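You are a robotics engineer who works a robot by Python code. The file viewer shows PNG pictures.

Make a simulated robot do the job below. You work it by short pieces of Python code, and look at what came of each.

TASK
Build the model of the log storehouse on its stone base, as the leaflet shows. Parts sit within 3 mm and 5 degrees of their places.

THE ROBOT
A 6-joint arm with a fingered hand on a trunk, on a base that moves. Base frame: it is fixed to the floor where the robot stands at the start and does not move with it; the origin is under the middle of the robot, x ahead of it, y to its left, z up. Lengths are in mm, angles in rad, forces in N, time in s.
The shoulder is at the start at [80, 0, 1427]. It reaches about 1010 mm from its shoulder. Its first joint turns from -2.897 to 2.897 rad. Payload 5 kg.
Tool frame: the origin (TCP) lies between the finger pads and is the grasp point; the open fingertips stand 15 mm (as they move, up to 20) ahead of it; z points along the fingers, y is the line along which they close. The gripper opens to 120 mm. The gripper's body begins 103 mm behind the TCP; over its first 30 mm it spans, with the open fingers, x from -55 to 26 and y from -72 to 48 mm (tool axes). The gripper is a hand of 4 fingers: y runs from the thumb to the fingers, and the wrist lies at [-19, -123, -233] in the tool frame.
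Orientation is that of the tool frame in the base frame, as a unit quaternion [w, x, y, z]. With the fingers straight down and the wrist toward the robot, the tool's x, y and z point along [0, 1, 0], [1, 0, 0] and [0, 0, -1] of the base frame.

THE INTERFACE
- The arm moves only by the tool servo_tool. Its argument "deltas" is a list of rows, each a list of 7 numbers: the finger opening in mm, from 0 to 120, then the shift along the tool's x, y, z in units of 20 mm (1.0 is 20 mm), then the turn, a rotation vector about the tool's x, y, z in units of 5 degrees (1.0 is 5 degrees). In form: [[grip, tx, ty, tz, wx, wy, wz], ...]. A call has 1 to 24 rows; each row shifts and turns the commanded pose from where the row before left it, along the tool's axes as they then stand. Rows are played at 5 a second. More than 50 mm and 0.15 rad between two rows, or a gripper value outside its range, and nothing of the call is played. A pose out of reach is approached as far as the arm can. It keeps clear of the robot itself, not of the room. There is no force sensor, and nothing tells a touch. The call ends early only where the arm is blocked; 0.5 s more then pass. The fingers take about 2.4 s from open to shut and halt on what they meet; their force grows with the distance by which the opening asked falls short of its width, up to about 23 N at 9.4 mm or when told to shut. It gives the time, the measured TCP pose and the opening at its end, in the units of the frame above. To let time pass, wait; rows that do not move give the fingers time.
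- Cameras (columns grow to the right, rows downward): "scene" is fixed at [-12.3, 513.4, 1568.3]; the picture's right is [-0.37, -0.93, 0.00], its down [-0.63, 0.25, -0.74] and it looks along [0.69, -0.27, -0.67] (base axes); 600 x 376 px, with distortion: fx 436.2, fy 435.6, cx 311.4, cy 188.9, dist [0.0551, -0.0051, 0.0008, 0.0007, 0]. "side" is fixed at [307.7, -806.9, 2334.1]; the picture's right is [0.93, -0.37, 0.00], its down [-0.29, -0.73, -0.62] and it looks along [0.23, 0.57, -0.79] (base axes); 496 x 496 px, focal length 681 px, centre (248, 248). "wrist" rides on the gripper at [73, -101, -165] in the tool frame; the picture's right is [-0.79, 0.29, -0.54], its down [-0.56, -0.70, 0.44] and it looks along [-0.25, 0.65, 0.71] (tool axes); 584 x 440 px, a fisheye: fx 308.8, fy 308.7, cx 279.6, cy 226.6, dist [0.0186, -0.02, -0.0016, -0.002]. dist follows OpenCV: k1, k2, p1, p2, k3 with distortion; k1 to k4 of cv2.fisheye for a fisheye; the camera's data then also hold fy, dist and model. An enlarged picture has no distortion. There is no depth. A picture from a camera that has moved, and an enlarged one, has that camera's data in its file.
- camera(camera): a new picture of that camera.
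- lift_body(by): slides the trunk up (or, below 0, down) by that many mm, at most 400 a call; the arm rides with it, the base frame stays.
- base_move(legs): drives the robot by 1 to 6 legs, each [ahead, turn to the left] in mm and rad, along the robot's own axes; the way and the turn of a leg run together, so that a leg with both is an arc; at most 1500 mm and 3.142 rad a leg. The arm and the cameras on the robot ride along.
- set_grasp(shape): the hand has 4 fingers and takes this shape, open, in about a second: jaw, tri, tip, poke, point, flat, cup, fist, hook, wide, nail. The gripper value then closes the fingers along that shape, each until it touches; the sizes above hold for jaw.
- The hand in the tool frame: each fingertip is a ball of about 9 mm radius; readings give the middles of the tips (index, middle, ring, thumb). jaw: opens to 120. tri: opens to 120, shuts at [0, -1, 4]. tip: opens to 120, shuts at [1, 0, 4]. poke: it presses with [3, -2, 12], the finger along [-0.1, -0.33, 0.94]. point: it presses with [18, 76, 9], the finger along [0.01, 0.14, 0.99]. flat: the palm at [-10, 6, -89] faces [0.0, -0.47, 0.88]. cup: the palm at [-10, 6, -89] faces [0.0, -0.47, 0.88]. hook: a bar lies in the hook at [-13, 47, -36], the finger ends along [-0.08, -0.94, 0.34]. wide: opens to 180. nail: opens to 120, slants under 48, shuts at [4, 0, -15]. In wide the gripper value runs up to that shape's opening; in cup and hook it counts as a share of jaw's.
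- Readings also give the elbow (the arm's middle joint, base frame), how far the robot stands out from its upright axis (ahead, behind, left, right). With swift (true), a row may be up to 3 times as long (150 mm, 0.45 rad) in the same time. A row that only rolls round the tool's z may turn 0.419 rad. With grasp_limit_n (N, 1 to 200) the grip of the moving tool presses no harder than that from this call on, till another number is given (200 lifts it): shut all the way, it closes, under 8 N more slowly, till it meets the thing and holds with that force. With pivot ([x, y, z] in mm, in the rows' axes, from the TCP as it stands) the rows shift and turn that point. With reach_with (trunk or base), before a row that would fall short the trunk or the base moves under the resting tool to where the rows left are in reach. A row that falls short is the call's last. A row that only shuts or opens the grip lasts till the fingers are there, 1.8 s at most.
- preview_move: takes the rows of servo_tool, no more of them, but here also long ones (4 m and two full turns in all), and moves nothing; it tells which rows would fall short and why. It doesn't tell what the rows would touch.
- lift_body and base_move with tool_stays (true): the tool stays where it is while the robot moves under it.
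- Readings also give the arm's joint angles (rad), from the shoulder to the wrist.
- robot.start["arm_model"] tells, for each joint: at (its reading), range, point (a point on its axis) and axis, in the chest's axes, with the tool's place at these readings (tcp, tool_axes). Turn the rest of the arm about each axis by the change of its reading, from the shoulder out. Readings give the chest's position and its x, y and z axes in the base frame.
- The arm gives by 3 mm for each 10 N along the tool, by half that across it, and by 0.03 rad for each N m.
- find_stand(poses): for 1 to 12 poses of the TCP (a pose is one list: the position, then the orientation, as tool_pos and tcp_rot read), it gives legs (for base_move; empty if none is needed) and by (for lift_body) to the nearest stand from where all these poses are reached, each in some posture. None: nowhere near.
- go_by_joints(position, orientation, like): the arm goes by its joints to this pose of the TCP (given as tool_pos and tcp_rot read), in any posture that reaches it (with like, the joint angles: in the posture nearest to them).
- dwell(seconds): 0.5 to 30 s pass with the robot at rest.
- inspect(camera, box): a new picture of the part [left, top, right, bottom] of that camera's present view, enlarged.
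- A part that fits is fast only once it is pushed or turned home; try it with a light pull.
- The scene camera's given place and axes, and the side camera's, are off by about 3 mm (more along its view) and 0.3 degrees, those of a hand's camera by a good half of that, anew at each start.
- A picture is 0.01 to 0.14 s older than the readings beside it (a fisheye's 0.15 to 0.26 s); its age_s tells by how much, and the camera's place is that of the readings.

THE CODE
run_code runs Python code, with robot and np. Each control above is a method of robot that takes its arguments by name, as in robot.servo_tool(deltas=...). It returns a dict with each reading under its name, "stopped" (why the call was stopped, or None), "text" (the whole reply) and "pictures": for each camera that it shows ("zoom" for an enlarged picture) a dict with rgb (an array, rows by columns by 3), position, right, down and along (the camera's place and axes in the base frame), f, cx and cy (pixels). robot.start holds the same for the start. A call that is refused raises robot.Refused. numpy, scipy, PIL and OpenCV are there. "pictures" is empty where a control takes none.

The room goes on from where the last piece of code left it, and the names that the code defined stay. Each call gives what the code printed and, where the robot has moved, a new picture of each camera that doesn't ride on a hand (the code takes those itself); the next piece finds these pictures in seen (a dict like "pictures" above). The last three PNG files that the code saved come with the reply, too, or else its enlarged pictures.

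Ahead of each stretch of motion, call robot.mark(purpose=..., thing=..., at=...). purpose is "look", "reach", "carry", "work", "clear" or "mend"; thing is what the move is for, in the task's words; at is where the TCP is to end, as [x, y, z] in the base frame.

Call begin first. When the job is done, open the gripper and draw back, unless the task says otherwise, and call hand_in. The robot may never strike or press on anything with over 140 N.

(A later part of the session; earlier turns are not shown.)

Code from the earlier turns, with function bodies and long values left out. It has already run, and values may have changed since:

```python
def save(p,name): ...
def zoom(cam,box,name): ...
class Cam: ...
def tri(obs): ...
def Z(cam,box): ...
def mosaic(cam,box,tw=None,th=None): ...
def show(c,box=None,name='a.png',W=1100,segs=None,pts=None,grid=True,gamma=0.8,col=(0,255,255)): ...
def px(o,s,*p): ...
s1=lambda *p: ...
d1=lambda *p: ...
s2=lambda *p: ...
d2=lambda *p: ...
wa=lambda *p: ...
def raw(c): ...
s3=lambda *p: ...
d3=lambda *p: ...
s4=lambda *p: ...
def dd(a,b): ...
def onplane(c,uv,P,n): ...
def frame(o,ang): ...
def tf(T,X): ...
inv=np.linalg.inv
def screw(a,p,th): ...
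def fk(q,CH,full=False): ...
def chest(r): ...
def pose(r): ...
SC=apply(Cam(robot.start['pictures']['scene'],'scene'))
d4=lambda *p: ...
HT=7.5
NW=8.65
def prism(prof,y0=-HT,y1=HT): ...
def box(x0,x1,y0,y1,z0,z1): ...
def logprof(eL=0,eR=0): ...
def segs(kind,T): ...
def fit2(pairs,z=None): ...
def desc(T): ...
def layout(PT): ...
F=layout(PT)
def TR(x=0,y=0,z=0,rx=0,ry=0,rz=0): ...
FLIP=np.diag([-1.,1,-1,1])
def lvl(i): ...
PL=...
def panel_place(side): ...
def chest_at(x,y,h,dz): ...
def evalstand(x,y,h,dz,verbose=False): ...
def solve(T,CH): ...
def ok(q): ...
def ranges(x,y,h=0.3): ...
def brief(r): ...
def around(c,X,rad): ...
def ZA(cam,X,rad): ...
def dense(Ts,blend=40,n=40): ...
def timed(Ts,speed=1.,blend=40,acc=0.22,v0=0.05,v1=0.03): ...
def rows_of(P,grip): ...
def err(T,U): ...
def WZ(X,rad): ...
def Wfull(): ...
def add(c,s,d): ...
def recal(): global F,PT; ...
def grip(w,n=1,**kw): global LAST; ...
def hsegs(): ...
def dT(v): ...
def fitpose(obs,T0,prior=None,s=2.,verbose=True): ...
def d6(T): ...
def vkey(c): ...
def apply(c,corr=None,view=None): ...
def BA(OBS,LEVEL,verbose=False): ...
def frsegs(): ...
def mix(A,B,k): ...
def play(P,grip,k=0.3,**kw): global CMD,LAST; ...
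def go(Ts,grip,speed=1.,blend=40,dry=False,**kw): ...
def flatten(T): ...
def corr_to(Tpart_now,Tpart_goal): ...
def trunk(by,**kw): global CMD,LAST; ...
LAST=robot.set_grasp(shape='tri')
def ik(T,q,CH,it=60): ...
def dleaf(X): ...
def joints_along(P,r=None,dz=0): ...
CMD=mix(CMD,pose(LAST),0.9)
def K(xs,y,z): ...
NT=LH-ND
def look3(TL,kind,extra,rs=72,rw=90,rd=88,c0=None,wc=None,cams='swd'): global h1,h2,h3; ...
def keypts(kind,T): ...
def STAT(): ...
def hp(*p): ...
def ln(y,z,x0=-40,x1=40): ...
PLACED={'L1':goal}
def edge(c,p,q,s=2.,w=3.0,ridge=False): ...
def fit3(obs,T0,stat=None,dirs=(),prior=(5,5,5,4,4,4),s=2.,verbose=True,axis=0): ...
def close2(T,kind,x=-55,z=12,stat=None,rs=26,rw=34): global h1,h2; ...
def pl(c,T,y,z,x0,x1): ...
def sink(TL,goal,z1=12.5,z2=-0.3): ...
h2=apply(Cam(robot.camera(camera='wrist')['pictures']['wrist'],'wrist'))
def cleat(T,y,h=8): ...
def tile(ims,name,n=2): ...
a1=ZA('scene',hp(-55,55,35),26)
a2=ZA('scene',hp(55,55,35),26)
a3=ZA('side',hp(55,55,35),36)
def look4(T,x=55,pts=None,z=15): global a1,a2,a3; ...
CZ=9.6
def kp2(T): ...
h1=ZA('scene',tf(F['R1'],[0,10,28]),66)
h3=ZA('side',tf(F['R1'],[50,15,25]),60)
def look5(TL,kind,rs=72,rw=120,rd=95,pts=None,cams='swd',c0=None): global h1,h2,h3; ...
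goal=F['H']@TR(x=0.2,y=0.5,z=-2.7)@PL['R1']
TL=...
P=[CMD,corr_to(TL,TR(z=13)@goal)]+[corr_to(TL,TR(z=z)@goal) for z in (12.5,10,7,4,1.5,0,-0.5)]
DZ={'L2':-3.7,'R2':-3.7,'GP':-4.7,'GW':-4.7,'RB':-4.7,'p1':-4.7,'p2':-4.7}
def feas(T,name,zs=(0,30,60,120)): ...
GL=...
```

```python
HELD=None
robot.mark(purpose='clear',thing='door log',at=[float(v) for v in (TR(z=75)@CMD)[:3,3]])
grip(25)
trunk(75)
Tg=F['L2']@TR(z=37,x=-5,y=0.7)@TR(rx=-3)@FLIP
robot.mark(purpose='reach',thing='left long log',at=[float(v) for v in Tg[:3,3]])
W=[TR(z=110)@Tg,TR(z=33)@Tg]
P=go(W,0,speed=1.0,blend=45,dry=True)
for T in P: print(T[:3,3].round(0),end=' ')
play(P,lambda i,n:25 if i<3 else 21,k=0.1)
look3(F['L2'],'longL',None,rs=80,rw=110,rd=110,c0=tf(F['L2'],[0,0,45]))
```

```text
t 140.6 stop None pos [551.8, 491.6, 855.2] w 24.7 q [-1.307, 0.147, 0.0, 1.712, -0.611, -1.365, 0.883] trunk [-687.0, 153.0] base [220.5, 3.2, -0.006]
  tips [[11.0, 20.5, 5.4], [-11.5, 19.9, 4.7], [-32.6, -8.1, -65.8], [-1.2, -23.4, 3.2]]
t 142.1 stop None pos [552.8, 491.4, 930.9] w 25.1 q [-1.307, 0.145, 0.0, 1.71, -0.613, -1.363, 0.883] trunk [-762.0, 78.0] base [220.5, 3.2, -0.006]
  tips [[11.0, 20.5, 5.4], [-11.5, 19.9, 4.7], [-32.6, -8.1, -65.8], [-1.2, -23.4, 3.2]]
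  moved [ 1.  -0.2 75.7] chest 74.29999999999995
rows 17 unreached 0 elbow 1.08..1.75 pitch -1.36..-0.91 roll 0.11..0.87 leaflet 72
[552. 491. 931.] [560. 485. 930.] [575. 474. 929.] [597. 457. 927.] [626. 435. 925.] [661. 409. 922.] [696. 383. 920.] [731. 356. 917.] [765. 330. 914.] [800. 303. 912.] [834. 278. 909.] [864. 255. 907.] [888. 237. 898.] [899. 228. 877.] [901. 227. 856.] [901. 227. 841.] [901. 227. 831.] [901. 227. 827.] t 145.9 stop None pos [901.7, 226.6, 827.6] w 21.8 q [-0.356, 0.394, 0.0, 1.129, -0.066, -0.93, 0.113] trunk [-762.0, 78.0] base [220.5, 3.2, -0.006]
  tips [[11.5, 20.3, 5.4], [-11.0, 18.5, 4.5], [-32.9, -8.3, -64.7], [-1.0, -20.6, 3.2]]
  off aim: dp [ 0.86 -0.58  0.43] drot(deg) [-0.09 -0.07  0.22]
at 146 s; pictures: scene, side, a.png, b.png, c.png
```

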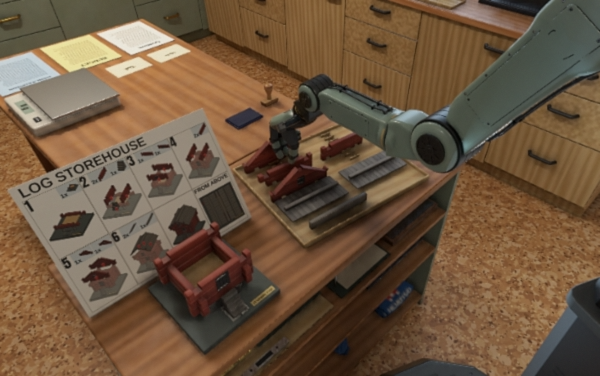

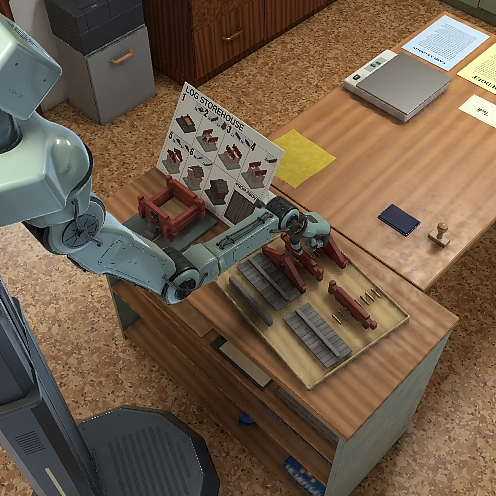

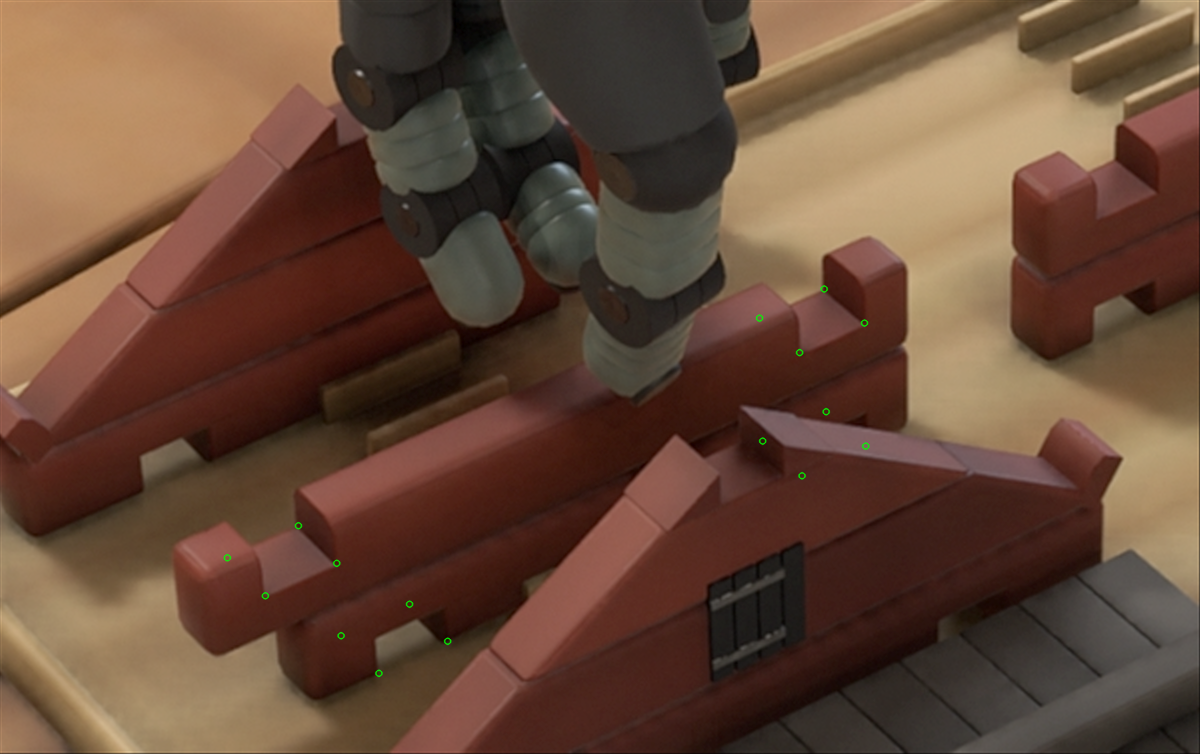

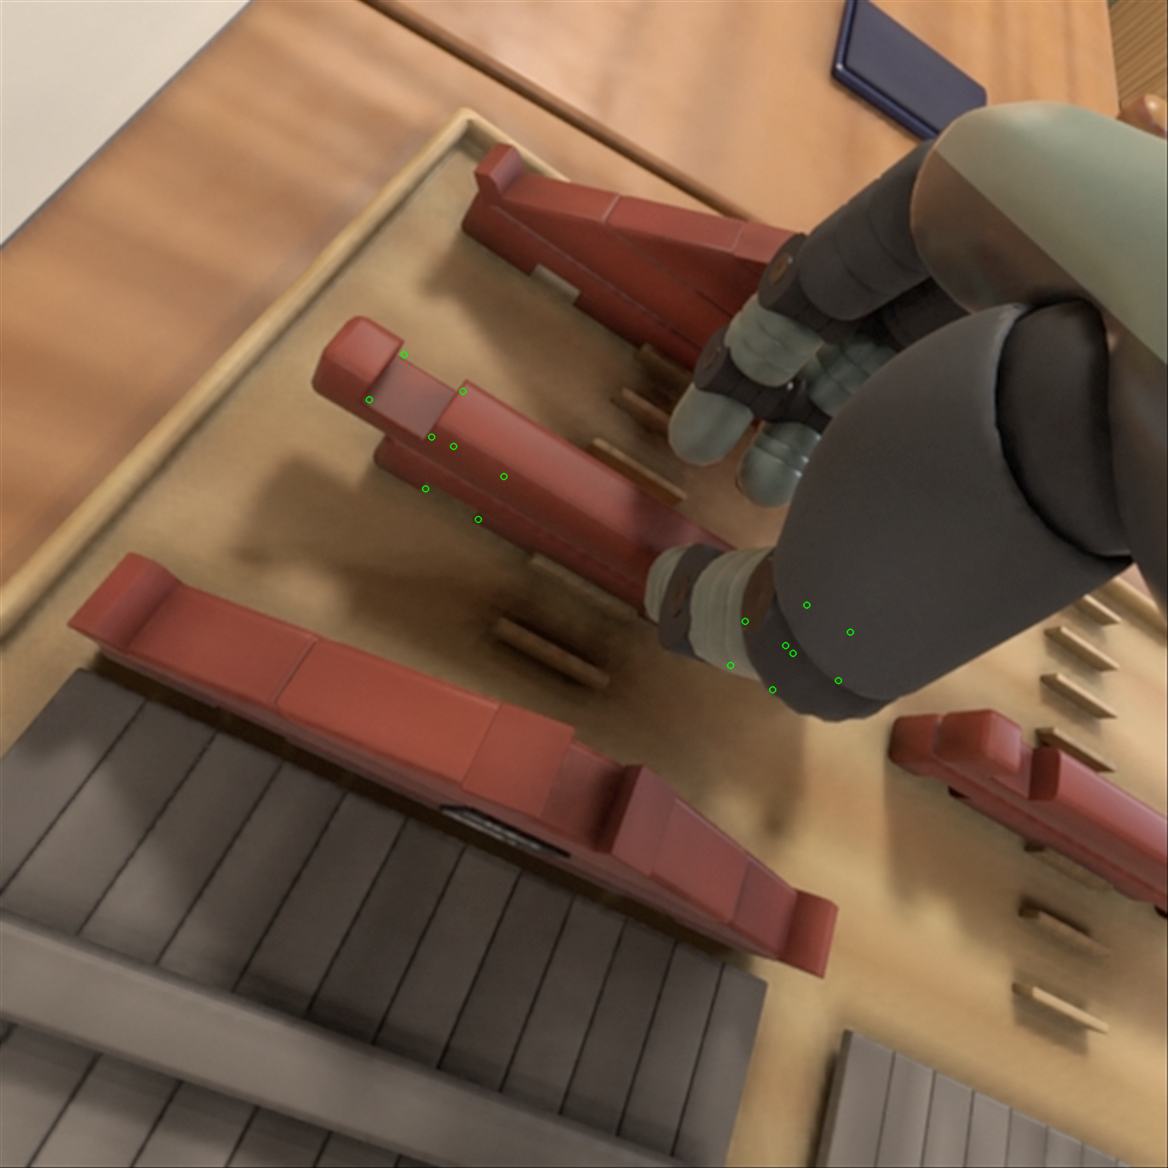

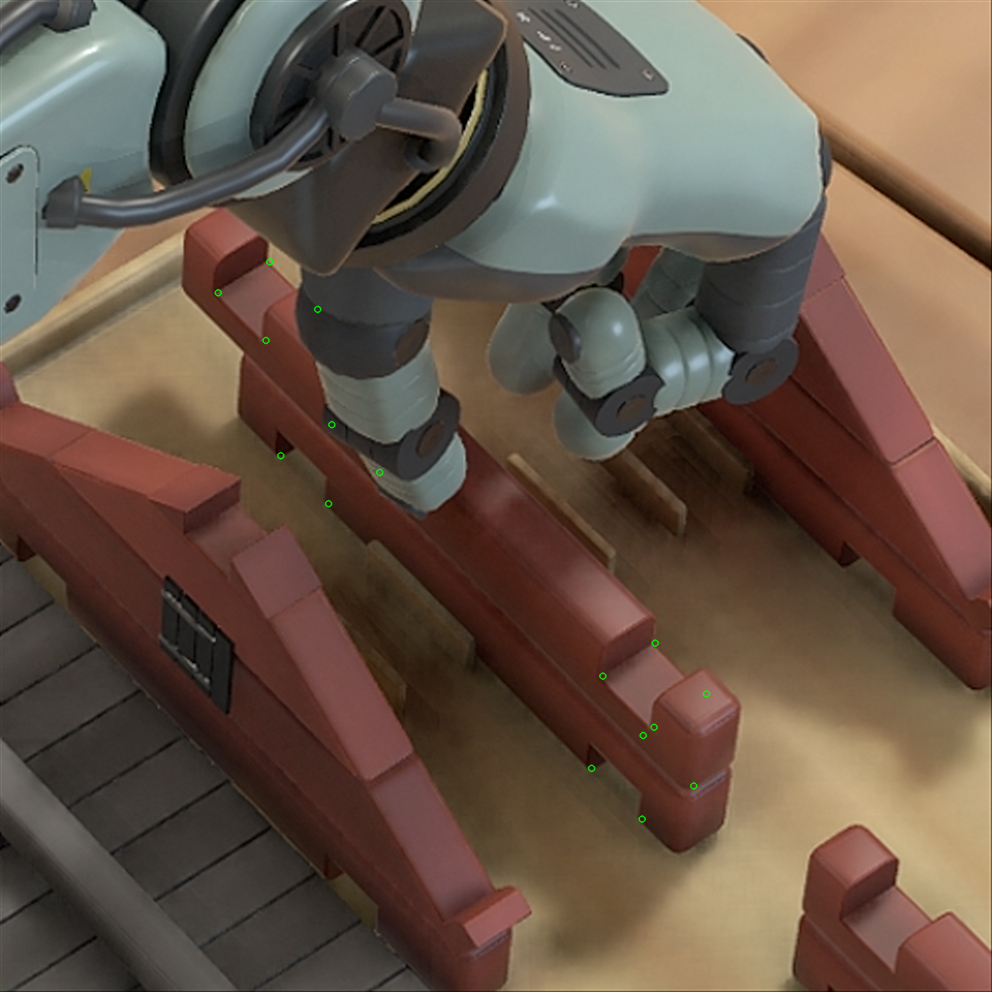

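```python
pts=np.r_[kp2(PLACED['R1']),kp2(PLACED['R3'])]
pts=np.r_[[p for i,p in enumerate(pts) if i%3!=2]]
b=around(apply(SC),hp(0,0,45),100); s1=apply(mosaic('scene',[b[0]-8,b[1]+5,b[2]+8,b[3]-5])); print(s1.rgb.shape)
s3=ZA('side',hp(0,0,45),100)
show(s1,None,'a.png',2*max(s1.rgb.shape[:2]),grid=False,pts=pts,gamma=0.6); show(s3,None,'c.png',992,grid=False,pts=pts,gamma=0.6)
```

```text
(494, 649, 3)
at 146 s; pictures: a.png, c.png
```

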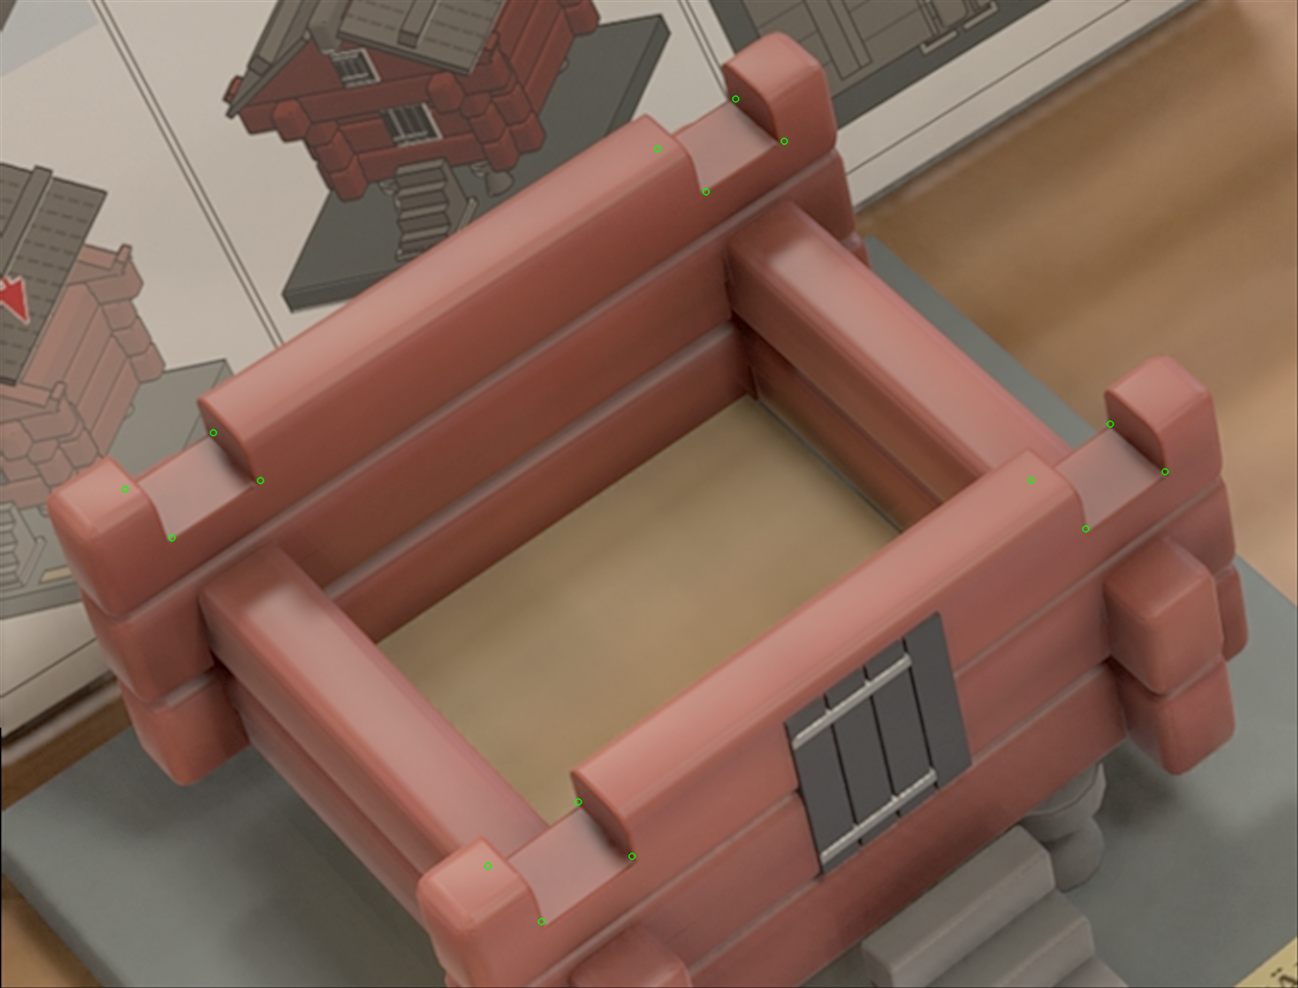

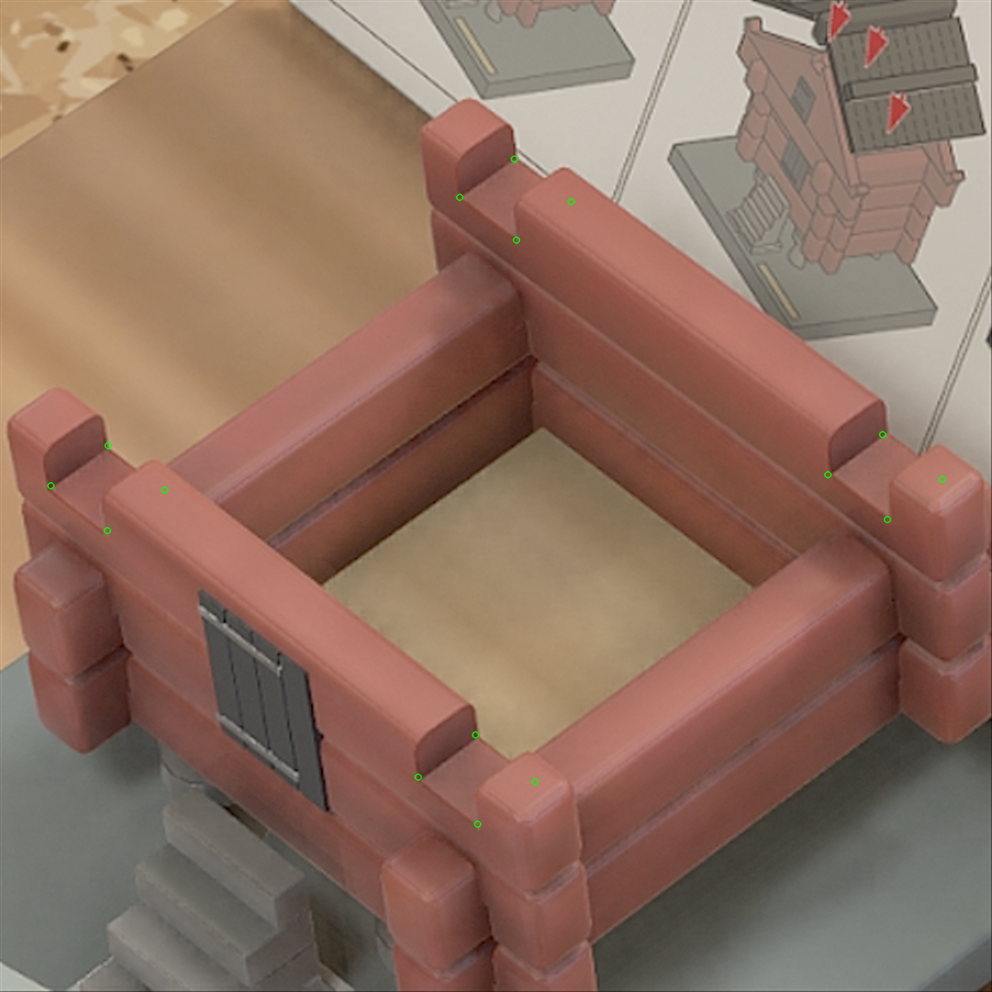

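```python
PLACED['R3']=F['H']@TR(y=0.4,z=-2.7)@PL['R3']
go([Tg],21,speed=0.2,k=0.1)
print(d6(inv(F['L2'])@pose(LAST)))
grip(0,grasp_limit_n=8)
def kp3(T,kind='log'):
    eL=25*(kind=='longL');eR=25*(kind=='longR')
    return tf(T,[[x,y,NT] for x in(-55-eL-NW,-55-eL+NW,55+eR-NW,55+eR+NW) for y in(-HT,HT)]+[[x,y,CZ] for x in(-55-NW,-55+NW,55-NW,55+NW) for y in (-HT,HT)])
look5(F['L2'],'longL',rs=72,rd=105,pts=kp3(F['L2'],'longL'),cams='sd',c0=tf(F['L2'],[-10,0,30]))
```

```text
rows 5 unreached 0 elbow 0.94..1.08 pitch -0.91..-0.80 roll 0.11..0.12 leaflet 131
t 147.3 stop None pos [902.7, 227.9, 794.7] w 21.8 q [-0.356, 0.424, 0.0, 0.979, -0.073, -0.813, 0.126] trunk [-762.0, 78.0] base [220.5, 3.2, -0.006]
  tips [[11.5, 20.3, 5.4], [-11.0, 18.5, 4.5], [-32.9, -8.3, -64.7], [-1.0, -20.6, 3.2]]
  off aim: dp [1.86 0.72 0.53] drot(deg) [-0.16 -0.16  0.23]
xyz [-5.23  2.68 37.53] rxyz [-177.11    0.2  -179.77]
t 148.6 stop None pos [902.6, 228.0, 794.7] w 13.5 q [-0.356, 0.424, 0.0, 0.981, -0.075, -0.813, 0.126] trunk [-762.0, 78.0] base [220.5, 3.2, -0.006]
  tips [[10.7, 13.4, 4.7], [-12.3, 15.6, 3.5], [-33.9, -7.7, -70.7], [0.9, -16.5, 3.3]]
at 149 s; pictures: scene, side, a.png, c.png
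```

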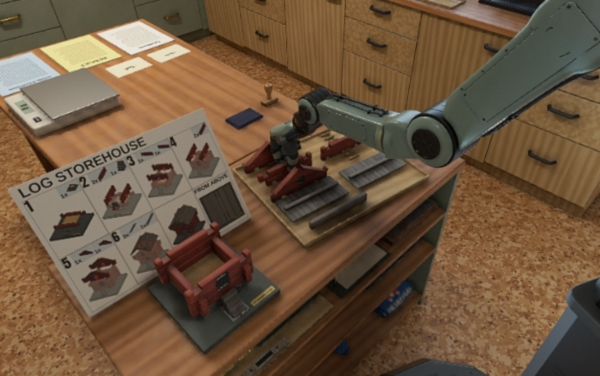

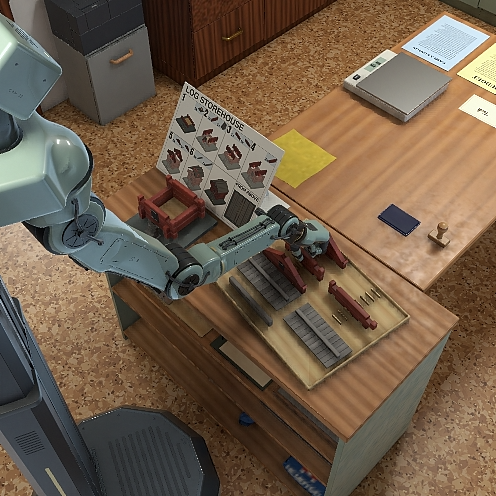

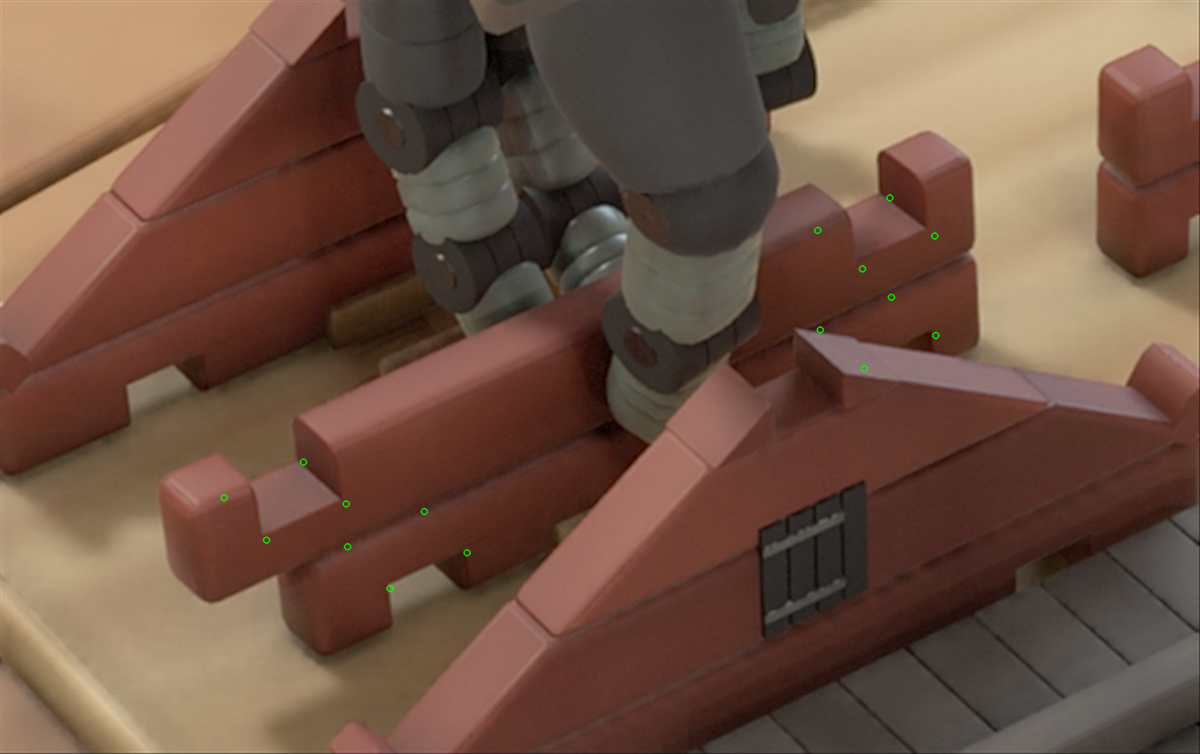

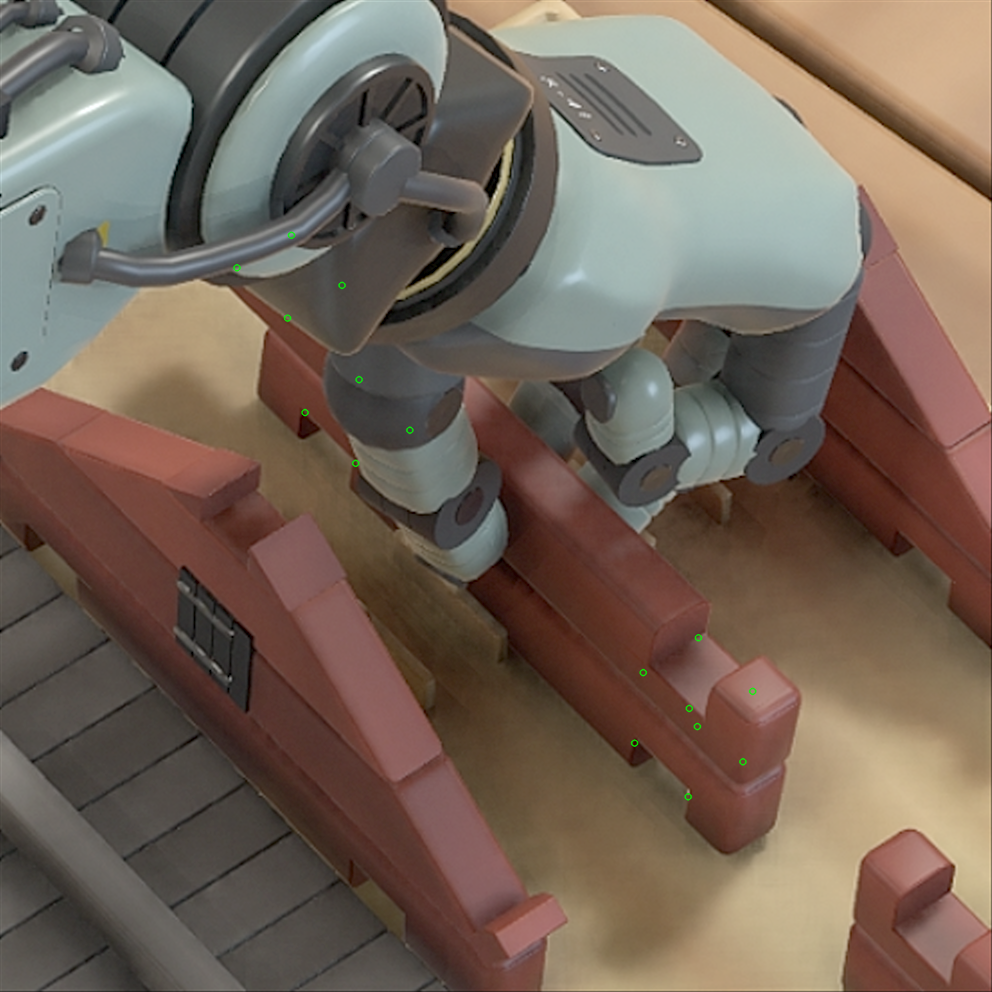

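```python
TL=fit3([(h1,[([-80-NW,-HT,NT],(261,534)),([-80+NW,-HT,NT],(341,497)),([-80+NW,HT,NT],(298,457)),([55-NW,-HT,NT],(856,261)),([55+NW,-HT,NT],(928,228)),([55+NW,HT,NT],(883,192)),([-55-NW,-HT,CZ],(388,585)),([-55+NW,-HT,CZ],(466,549))]),
 (h3,[([55-NW,-HT,NT],(650,667)),([55-NW,HT,NT],(705,632)),([55+NW,-HT,NT],(703,720)),([55-NW,-HT,CZ],(635,738)),([55+NW,-HT,CZ],(689,792)),([-55-NW,-HT,CZ],(305,409))])],F['L2'])
print(d6(inv(F['L2'])@TL))
INH=inv(CMD)@TL; HELD=('longL',INH); print(d6(INH))
goal=F['H']@TR(z=-3.9,y=0.3)@PL['L2']; Tp=goal@inv(INH); print(d6(Tp))
W=[TR(z=150)@CMD,TR(z=62)@Tp,TR(z=30)@Tp]
P=go(W,0,speed=0.9,blend=50,dry=True)
for T in P: print(tf(T@INH,[0,0,-2.7]).round(0),end=' ')
```

```text
res [0.18 0.03 0.21 0.03 0.06 0.21 0.06 0.18 0.39 0.27 0.21 0.27 0.18 0.03] 
 sd [0.14 0.25 0.17 0.51 0.15 0.14] view [0. 0. 0. 0. 0. 0.]
xyz [-0.14 -0.09  0.44] rxyz [-2.81 -0.02  0.19]
xyz [-4.87  0.92 36.62] rxyz [-179.82    0.01  179.84]
xyz [576.8  561.64 881.38] rxyz [-179.82   -0.01 -156.42]
rows 23 unreached 0 elbow 0.94..1.57 pitch -1.43..-0.80 roll -1.10..0.12 leaflet 51
[901. 222. 755.] [901. 222. 763.] [901. 222. 780.] [901. 222. 807.] [901. 222. 844.] [897. 226. 884.] [878. 247. 904.] [856. 270. 905.] [834. 294. 905.] [813. 317. 905.] [791. 341. 905.] [769. 364. 904.] [747. 388. 904.] [725. 411. 904.] [703. 435. 904.] [681. 458. 904.] [659. 482. 904.] [637. 505. 904.] [619. 525. 904.] [603. 541. 903.] [591. 554. 898.] [583. 562. 887.] [581. 564. 877.] [581. 564. 872.]
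at 149 s; pictures: none, as the robot has not moved
```

```python
robot.mark(purpose='carry',thing='left long log',at=[float(v) for v in Tp[:3,3]])
play(P,0,k=0.1)
TL=CMD@INH
look5(TL,'longL',rs=85,rd=105,pts=kp3(TL,'longL'),c0=tf(TL,[-10,0,10]))
```

```text
t 153.7 stop None pos [577.7, 562.4, 909.5] w 13.2 q [-0.937, 0.51, 0.0, 1.164, 0.557, -1.363, -1.086] trunk [-762.0, 78.0] base [220.5, 3.2, -0.006]
  tips [[10.7, 13.4, 4.7], [-12.3, 15.6, 3.5], [-33.3, -5.5, -77.9], [0.9, -16.5, 3.3]]
  off aim: dp [ 0.9   0.76 -1.88] drot(deg) [-0.51 -0.07  0.21]
at 154 s; pictures: scene, side, a.png, b.png, c.png
```

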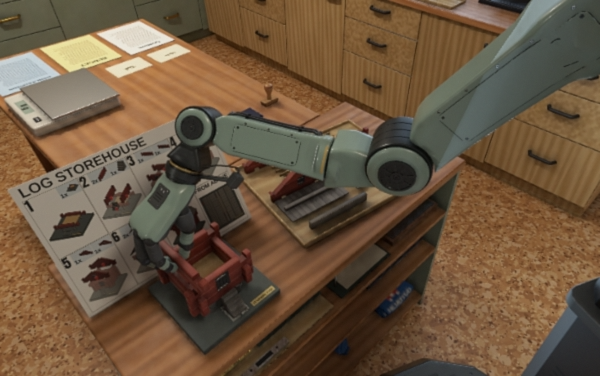

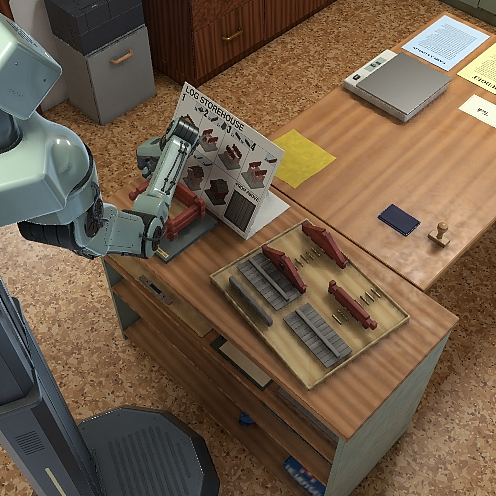

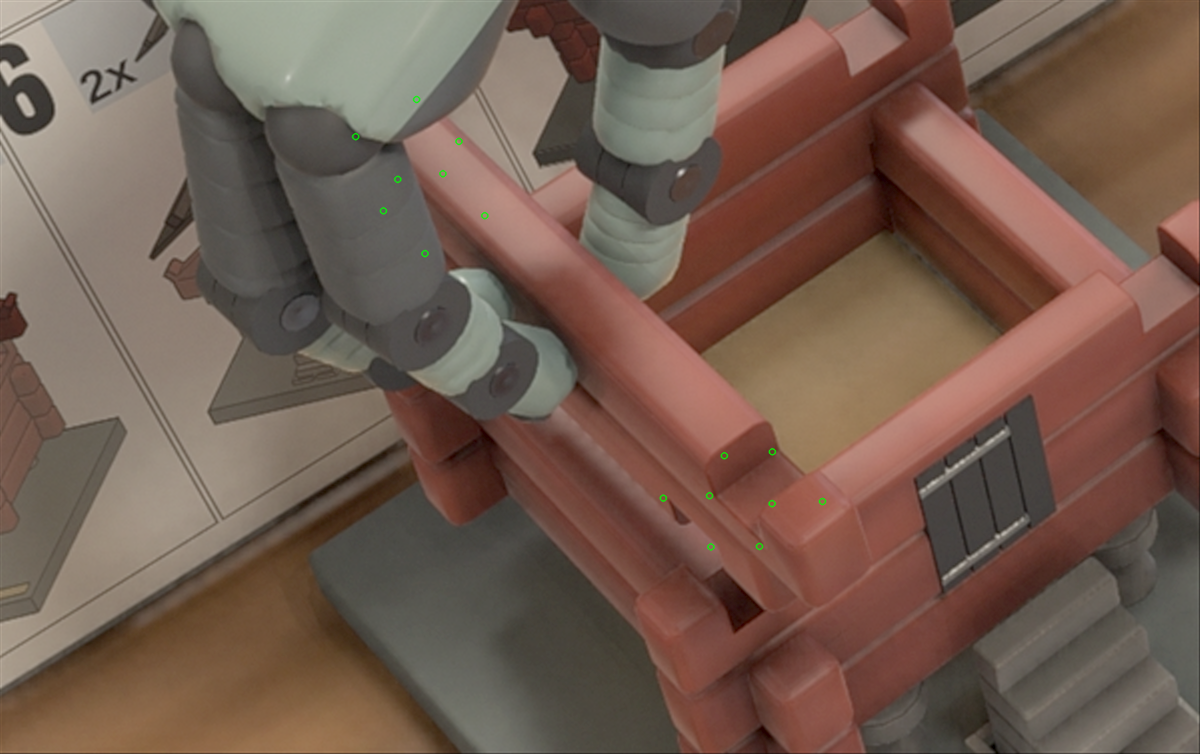

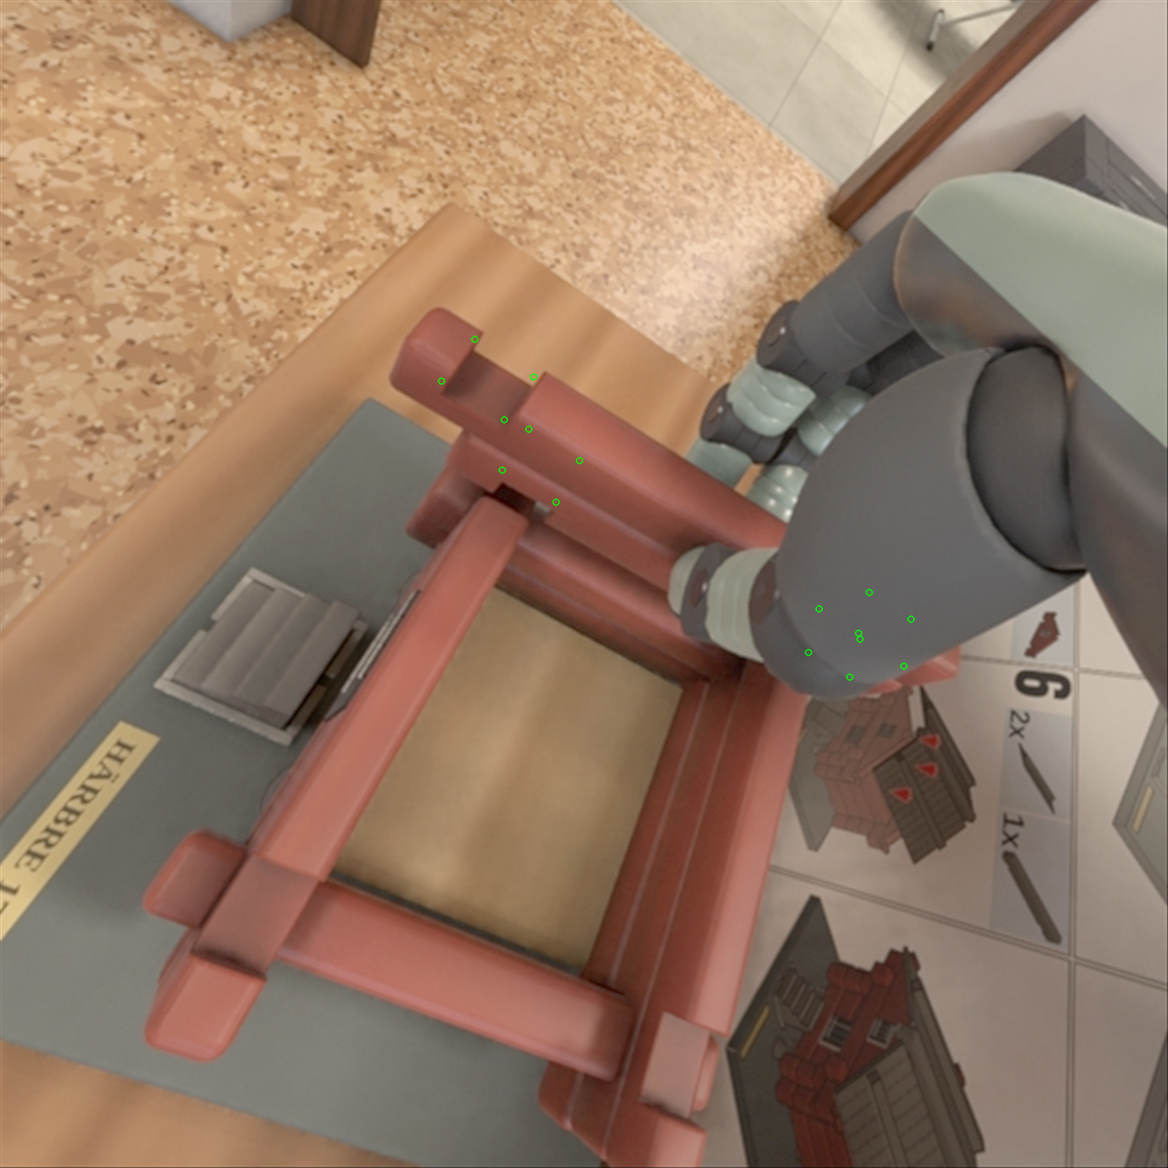

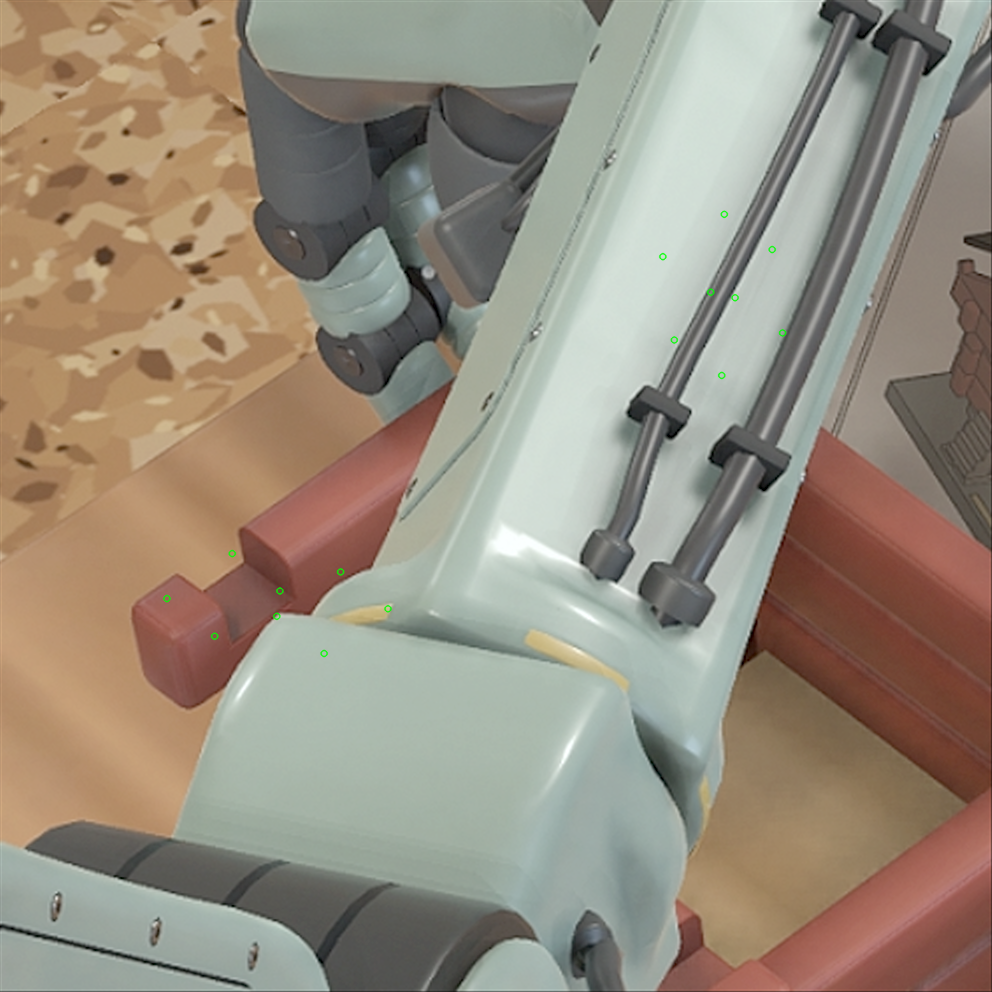

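```python
pts=np.r_[kp3(TL,'longL'),kp2(PLACED['R1'])]
a1=ZA('scene',tf(TL,[-65,0,12]),32); a2=WZ(tf(TL,[-60,0,12]),50); a3=ZA('side',tf(TL,[-70,0,35]),40)
show(a1,None,'a.png',1200,grid=False,pts=pts,gamma=0.55); show(a2,None,'b.png',1168,grid=False,pts=pts,gamma=0.55); show(a3,None,'c.png',992,grid=False,pts=pts,gamma=0.55)
```

```text
at 154 s; pictures: a.png, b.png, c.png
```

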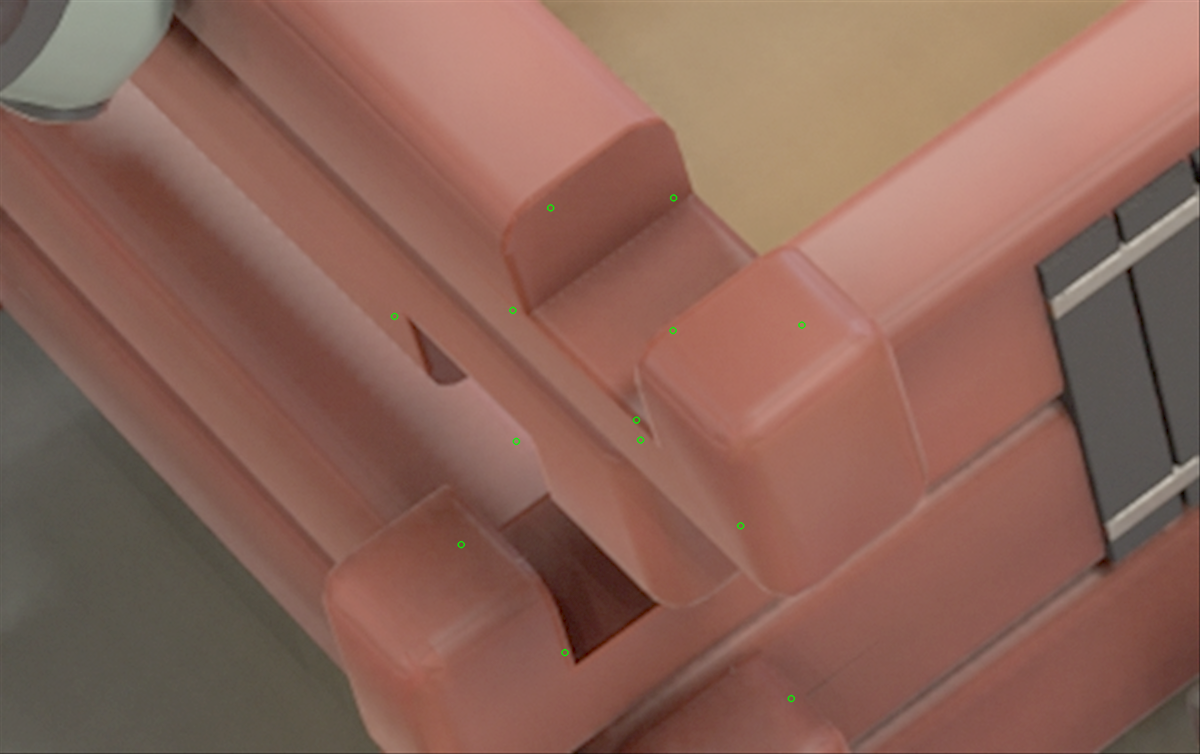

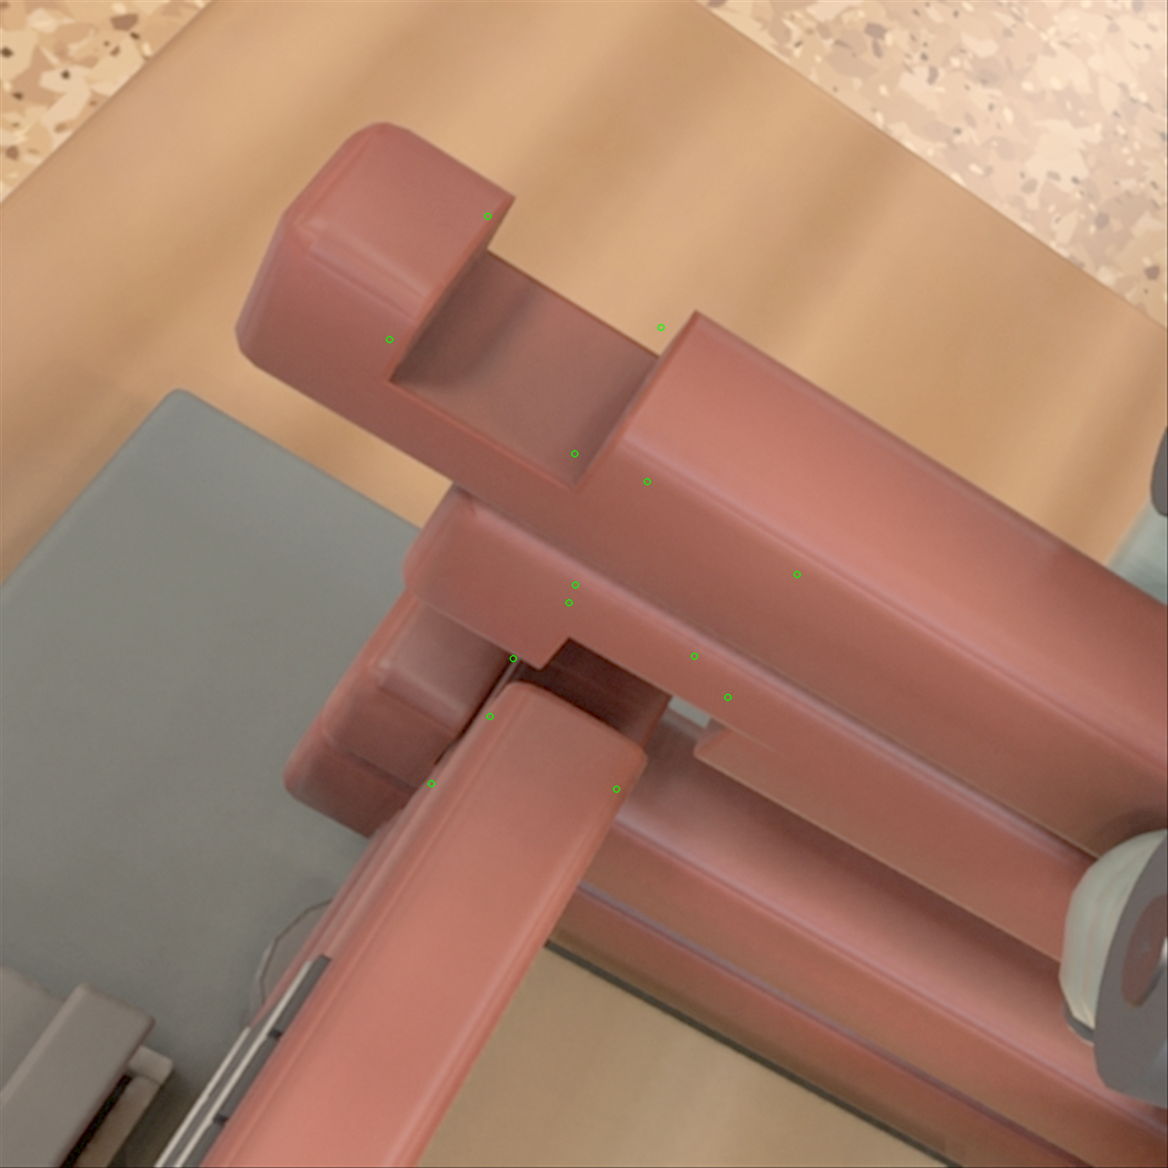

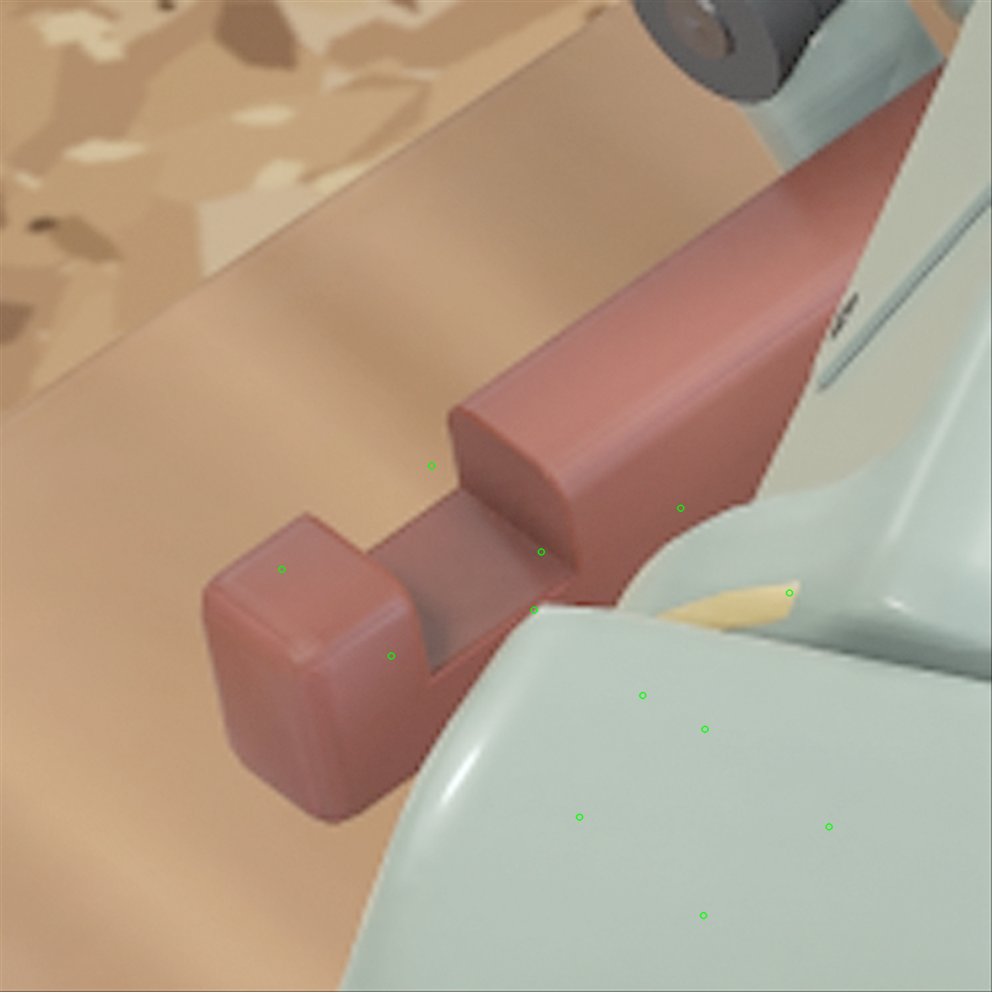

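```python
def W_(k,p): return tf(PLACED[k],p)
obs=[(a1,[([-80+NW,HT,NT],(530,314)),([-80+NW,-HT,NT],(691,195)),([-80-NW,HT,NT],(653,441)),([-55+NW,HT,CZ],(408,316)),([-55-NW,HT,CZ],(532,438))]),
 (a2,[([-80-NW,-HT,NT],(388,381)),([-80-NW,HT,NT],(488,252)),([-80+NW,-HT,NT],(575,488)),([-55-NW,-HT,CZ],(569,638))]),
 (a3,[([-80+NW,HT,NT],(461,489)),([-80+NW,-HT,NT],(577,573)),([-80-NW,-HT,NT],(431,677))])]
stat=[(h2,[(W_('R1',[55+NW,-HT,NT]),(195,950)),(W_('R1',[55+NW,HT,NT]),(266,977)),(W_('R3',[55-NW,-HT,NT]),(664,1012)),(W_('R3',[55+NW,-HT,NT]),(641,1098)),(W_('R3',[55+NW,HT,NT]),(692,1115))])]
dirs=[(h1,edge(h1,(455,129),(760,412))),(a2,edge(a2,(720,326),(1150,593))),(a2,edge(a2,(705,762),(1050,956))),(a3,edge(a3,(485,392),(925,82))),(h1,edge(h1,(595,385),(700,486),ridge=True))]
TL1=fit3(obs,TL,stat,dirs)
print(d6(inv(goal)@TL1))
pts=np.r_[kp3(TL1,'longL'),kp2(PLACED['R1']),kp2(PLACED['R3'])]
show(h1,None,'a.png',1200,grid=False,pts=pts,gamma=0.55,segs=segs('longL',TL1)); show(h2,None,'b.png',1168,grid=False,pts=pts,gamma=0.55)
```

```text
edge scene offs [-1.8   2.47] mad 0.10
  edge wrist offs [-0.66  1.38] mad 0.02
  edge wrist offs [0.16 0.11] mad 0.01
  edge side offs [-2.88  0.  ] mad 0.00
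  edge scene offs [-2.87 -0.01] mad 0.00
res [0.39 0.45 0.45 0.24 0.21 0.36 0.27 0.33 0.33 0.3  0.27 0.45 0.18 0.48 0.63 0.54 0.78 0.   0.3  0.42 0.51 0.57] 
 sd [0.18 0.28 0.3  0.53 0.15 0.07] view [ 0.38 -1.03 -0.51  0.11 -0.19 -0.65]
xyz [ 1.7  -1.33 26.2 ] rxyz [-0.82  0.31  0.75]
at 154 s; pictures: a.png, b.png
```

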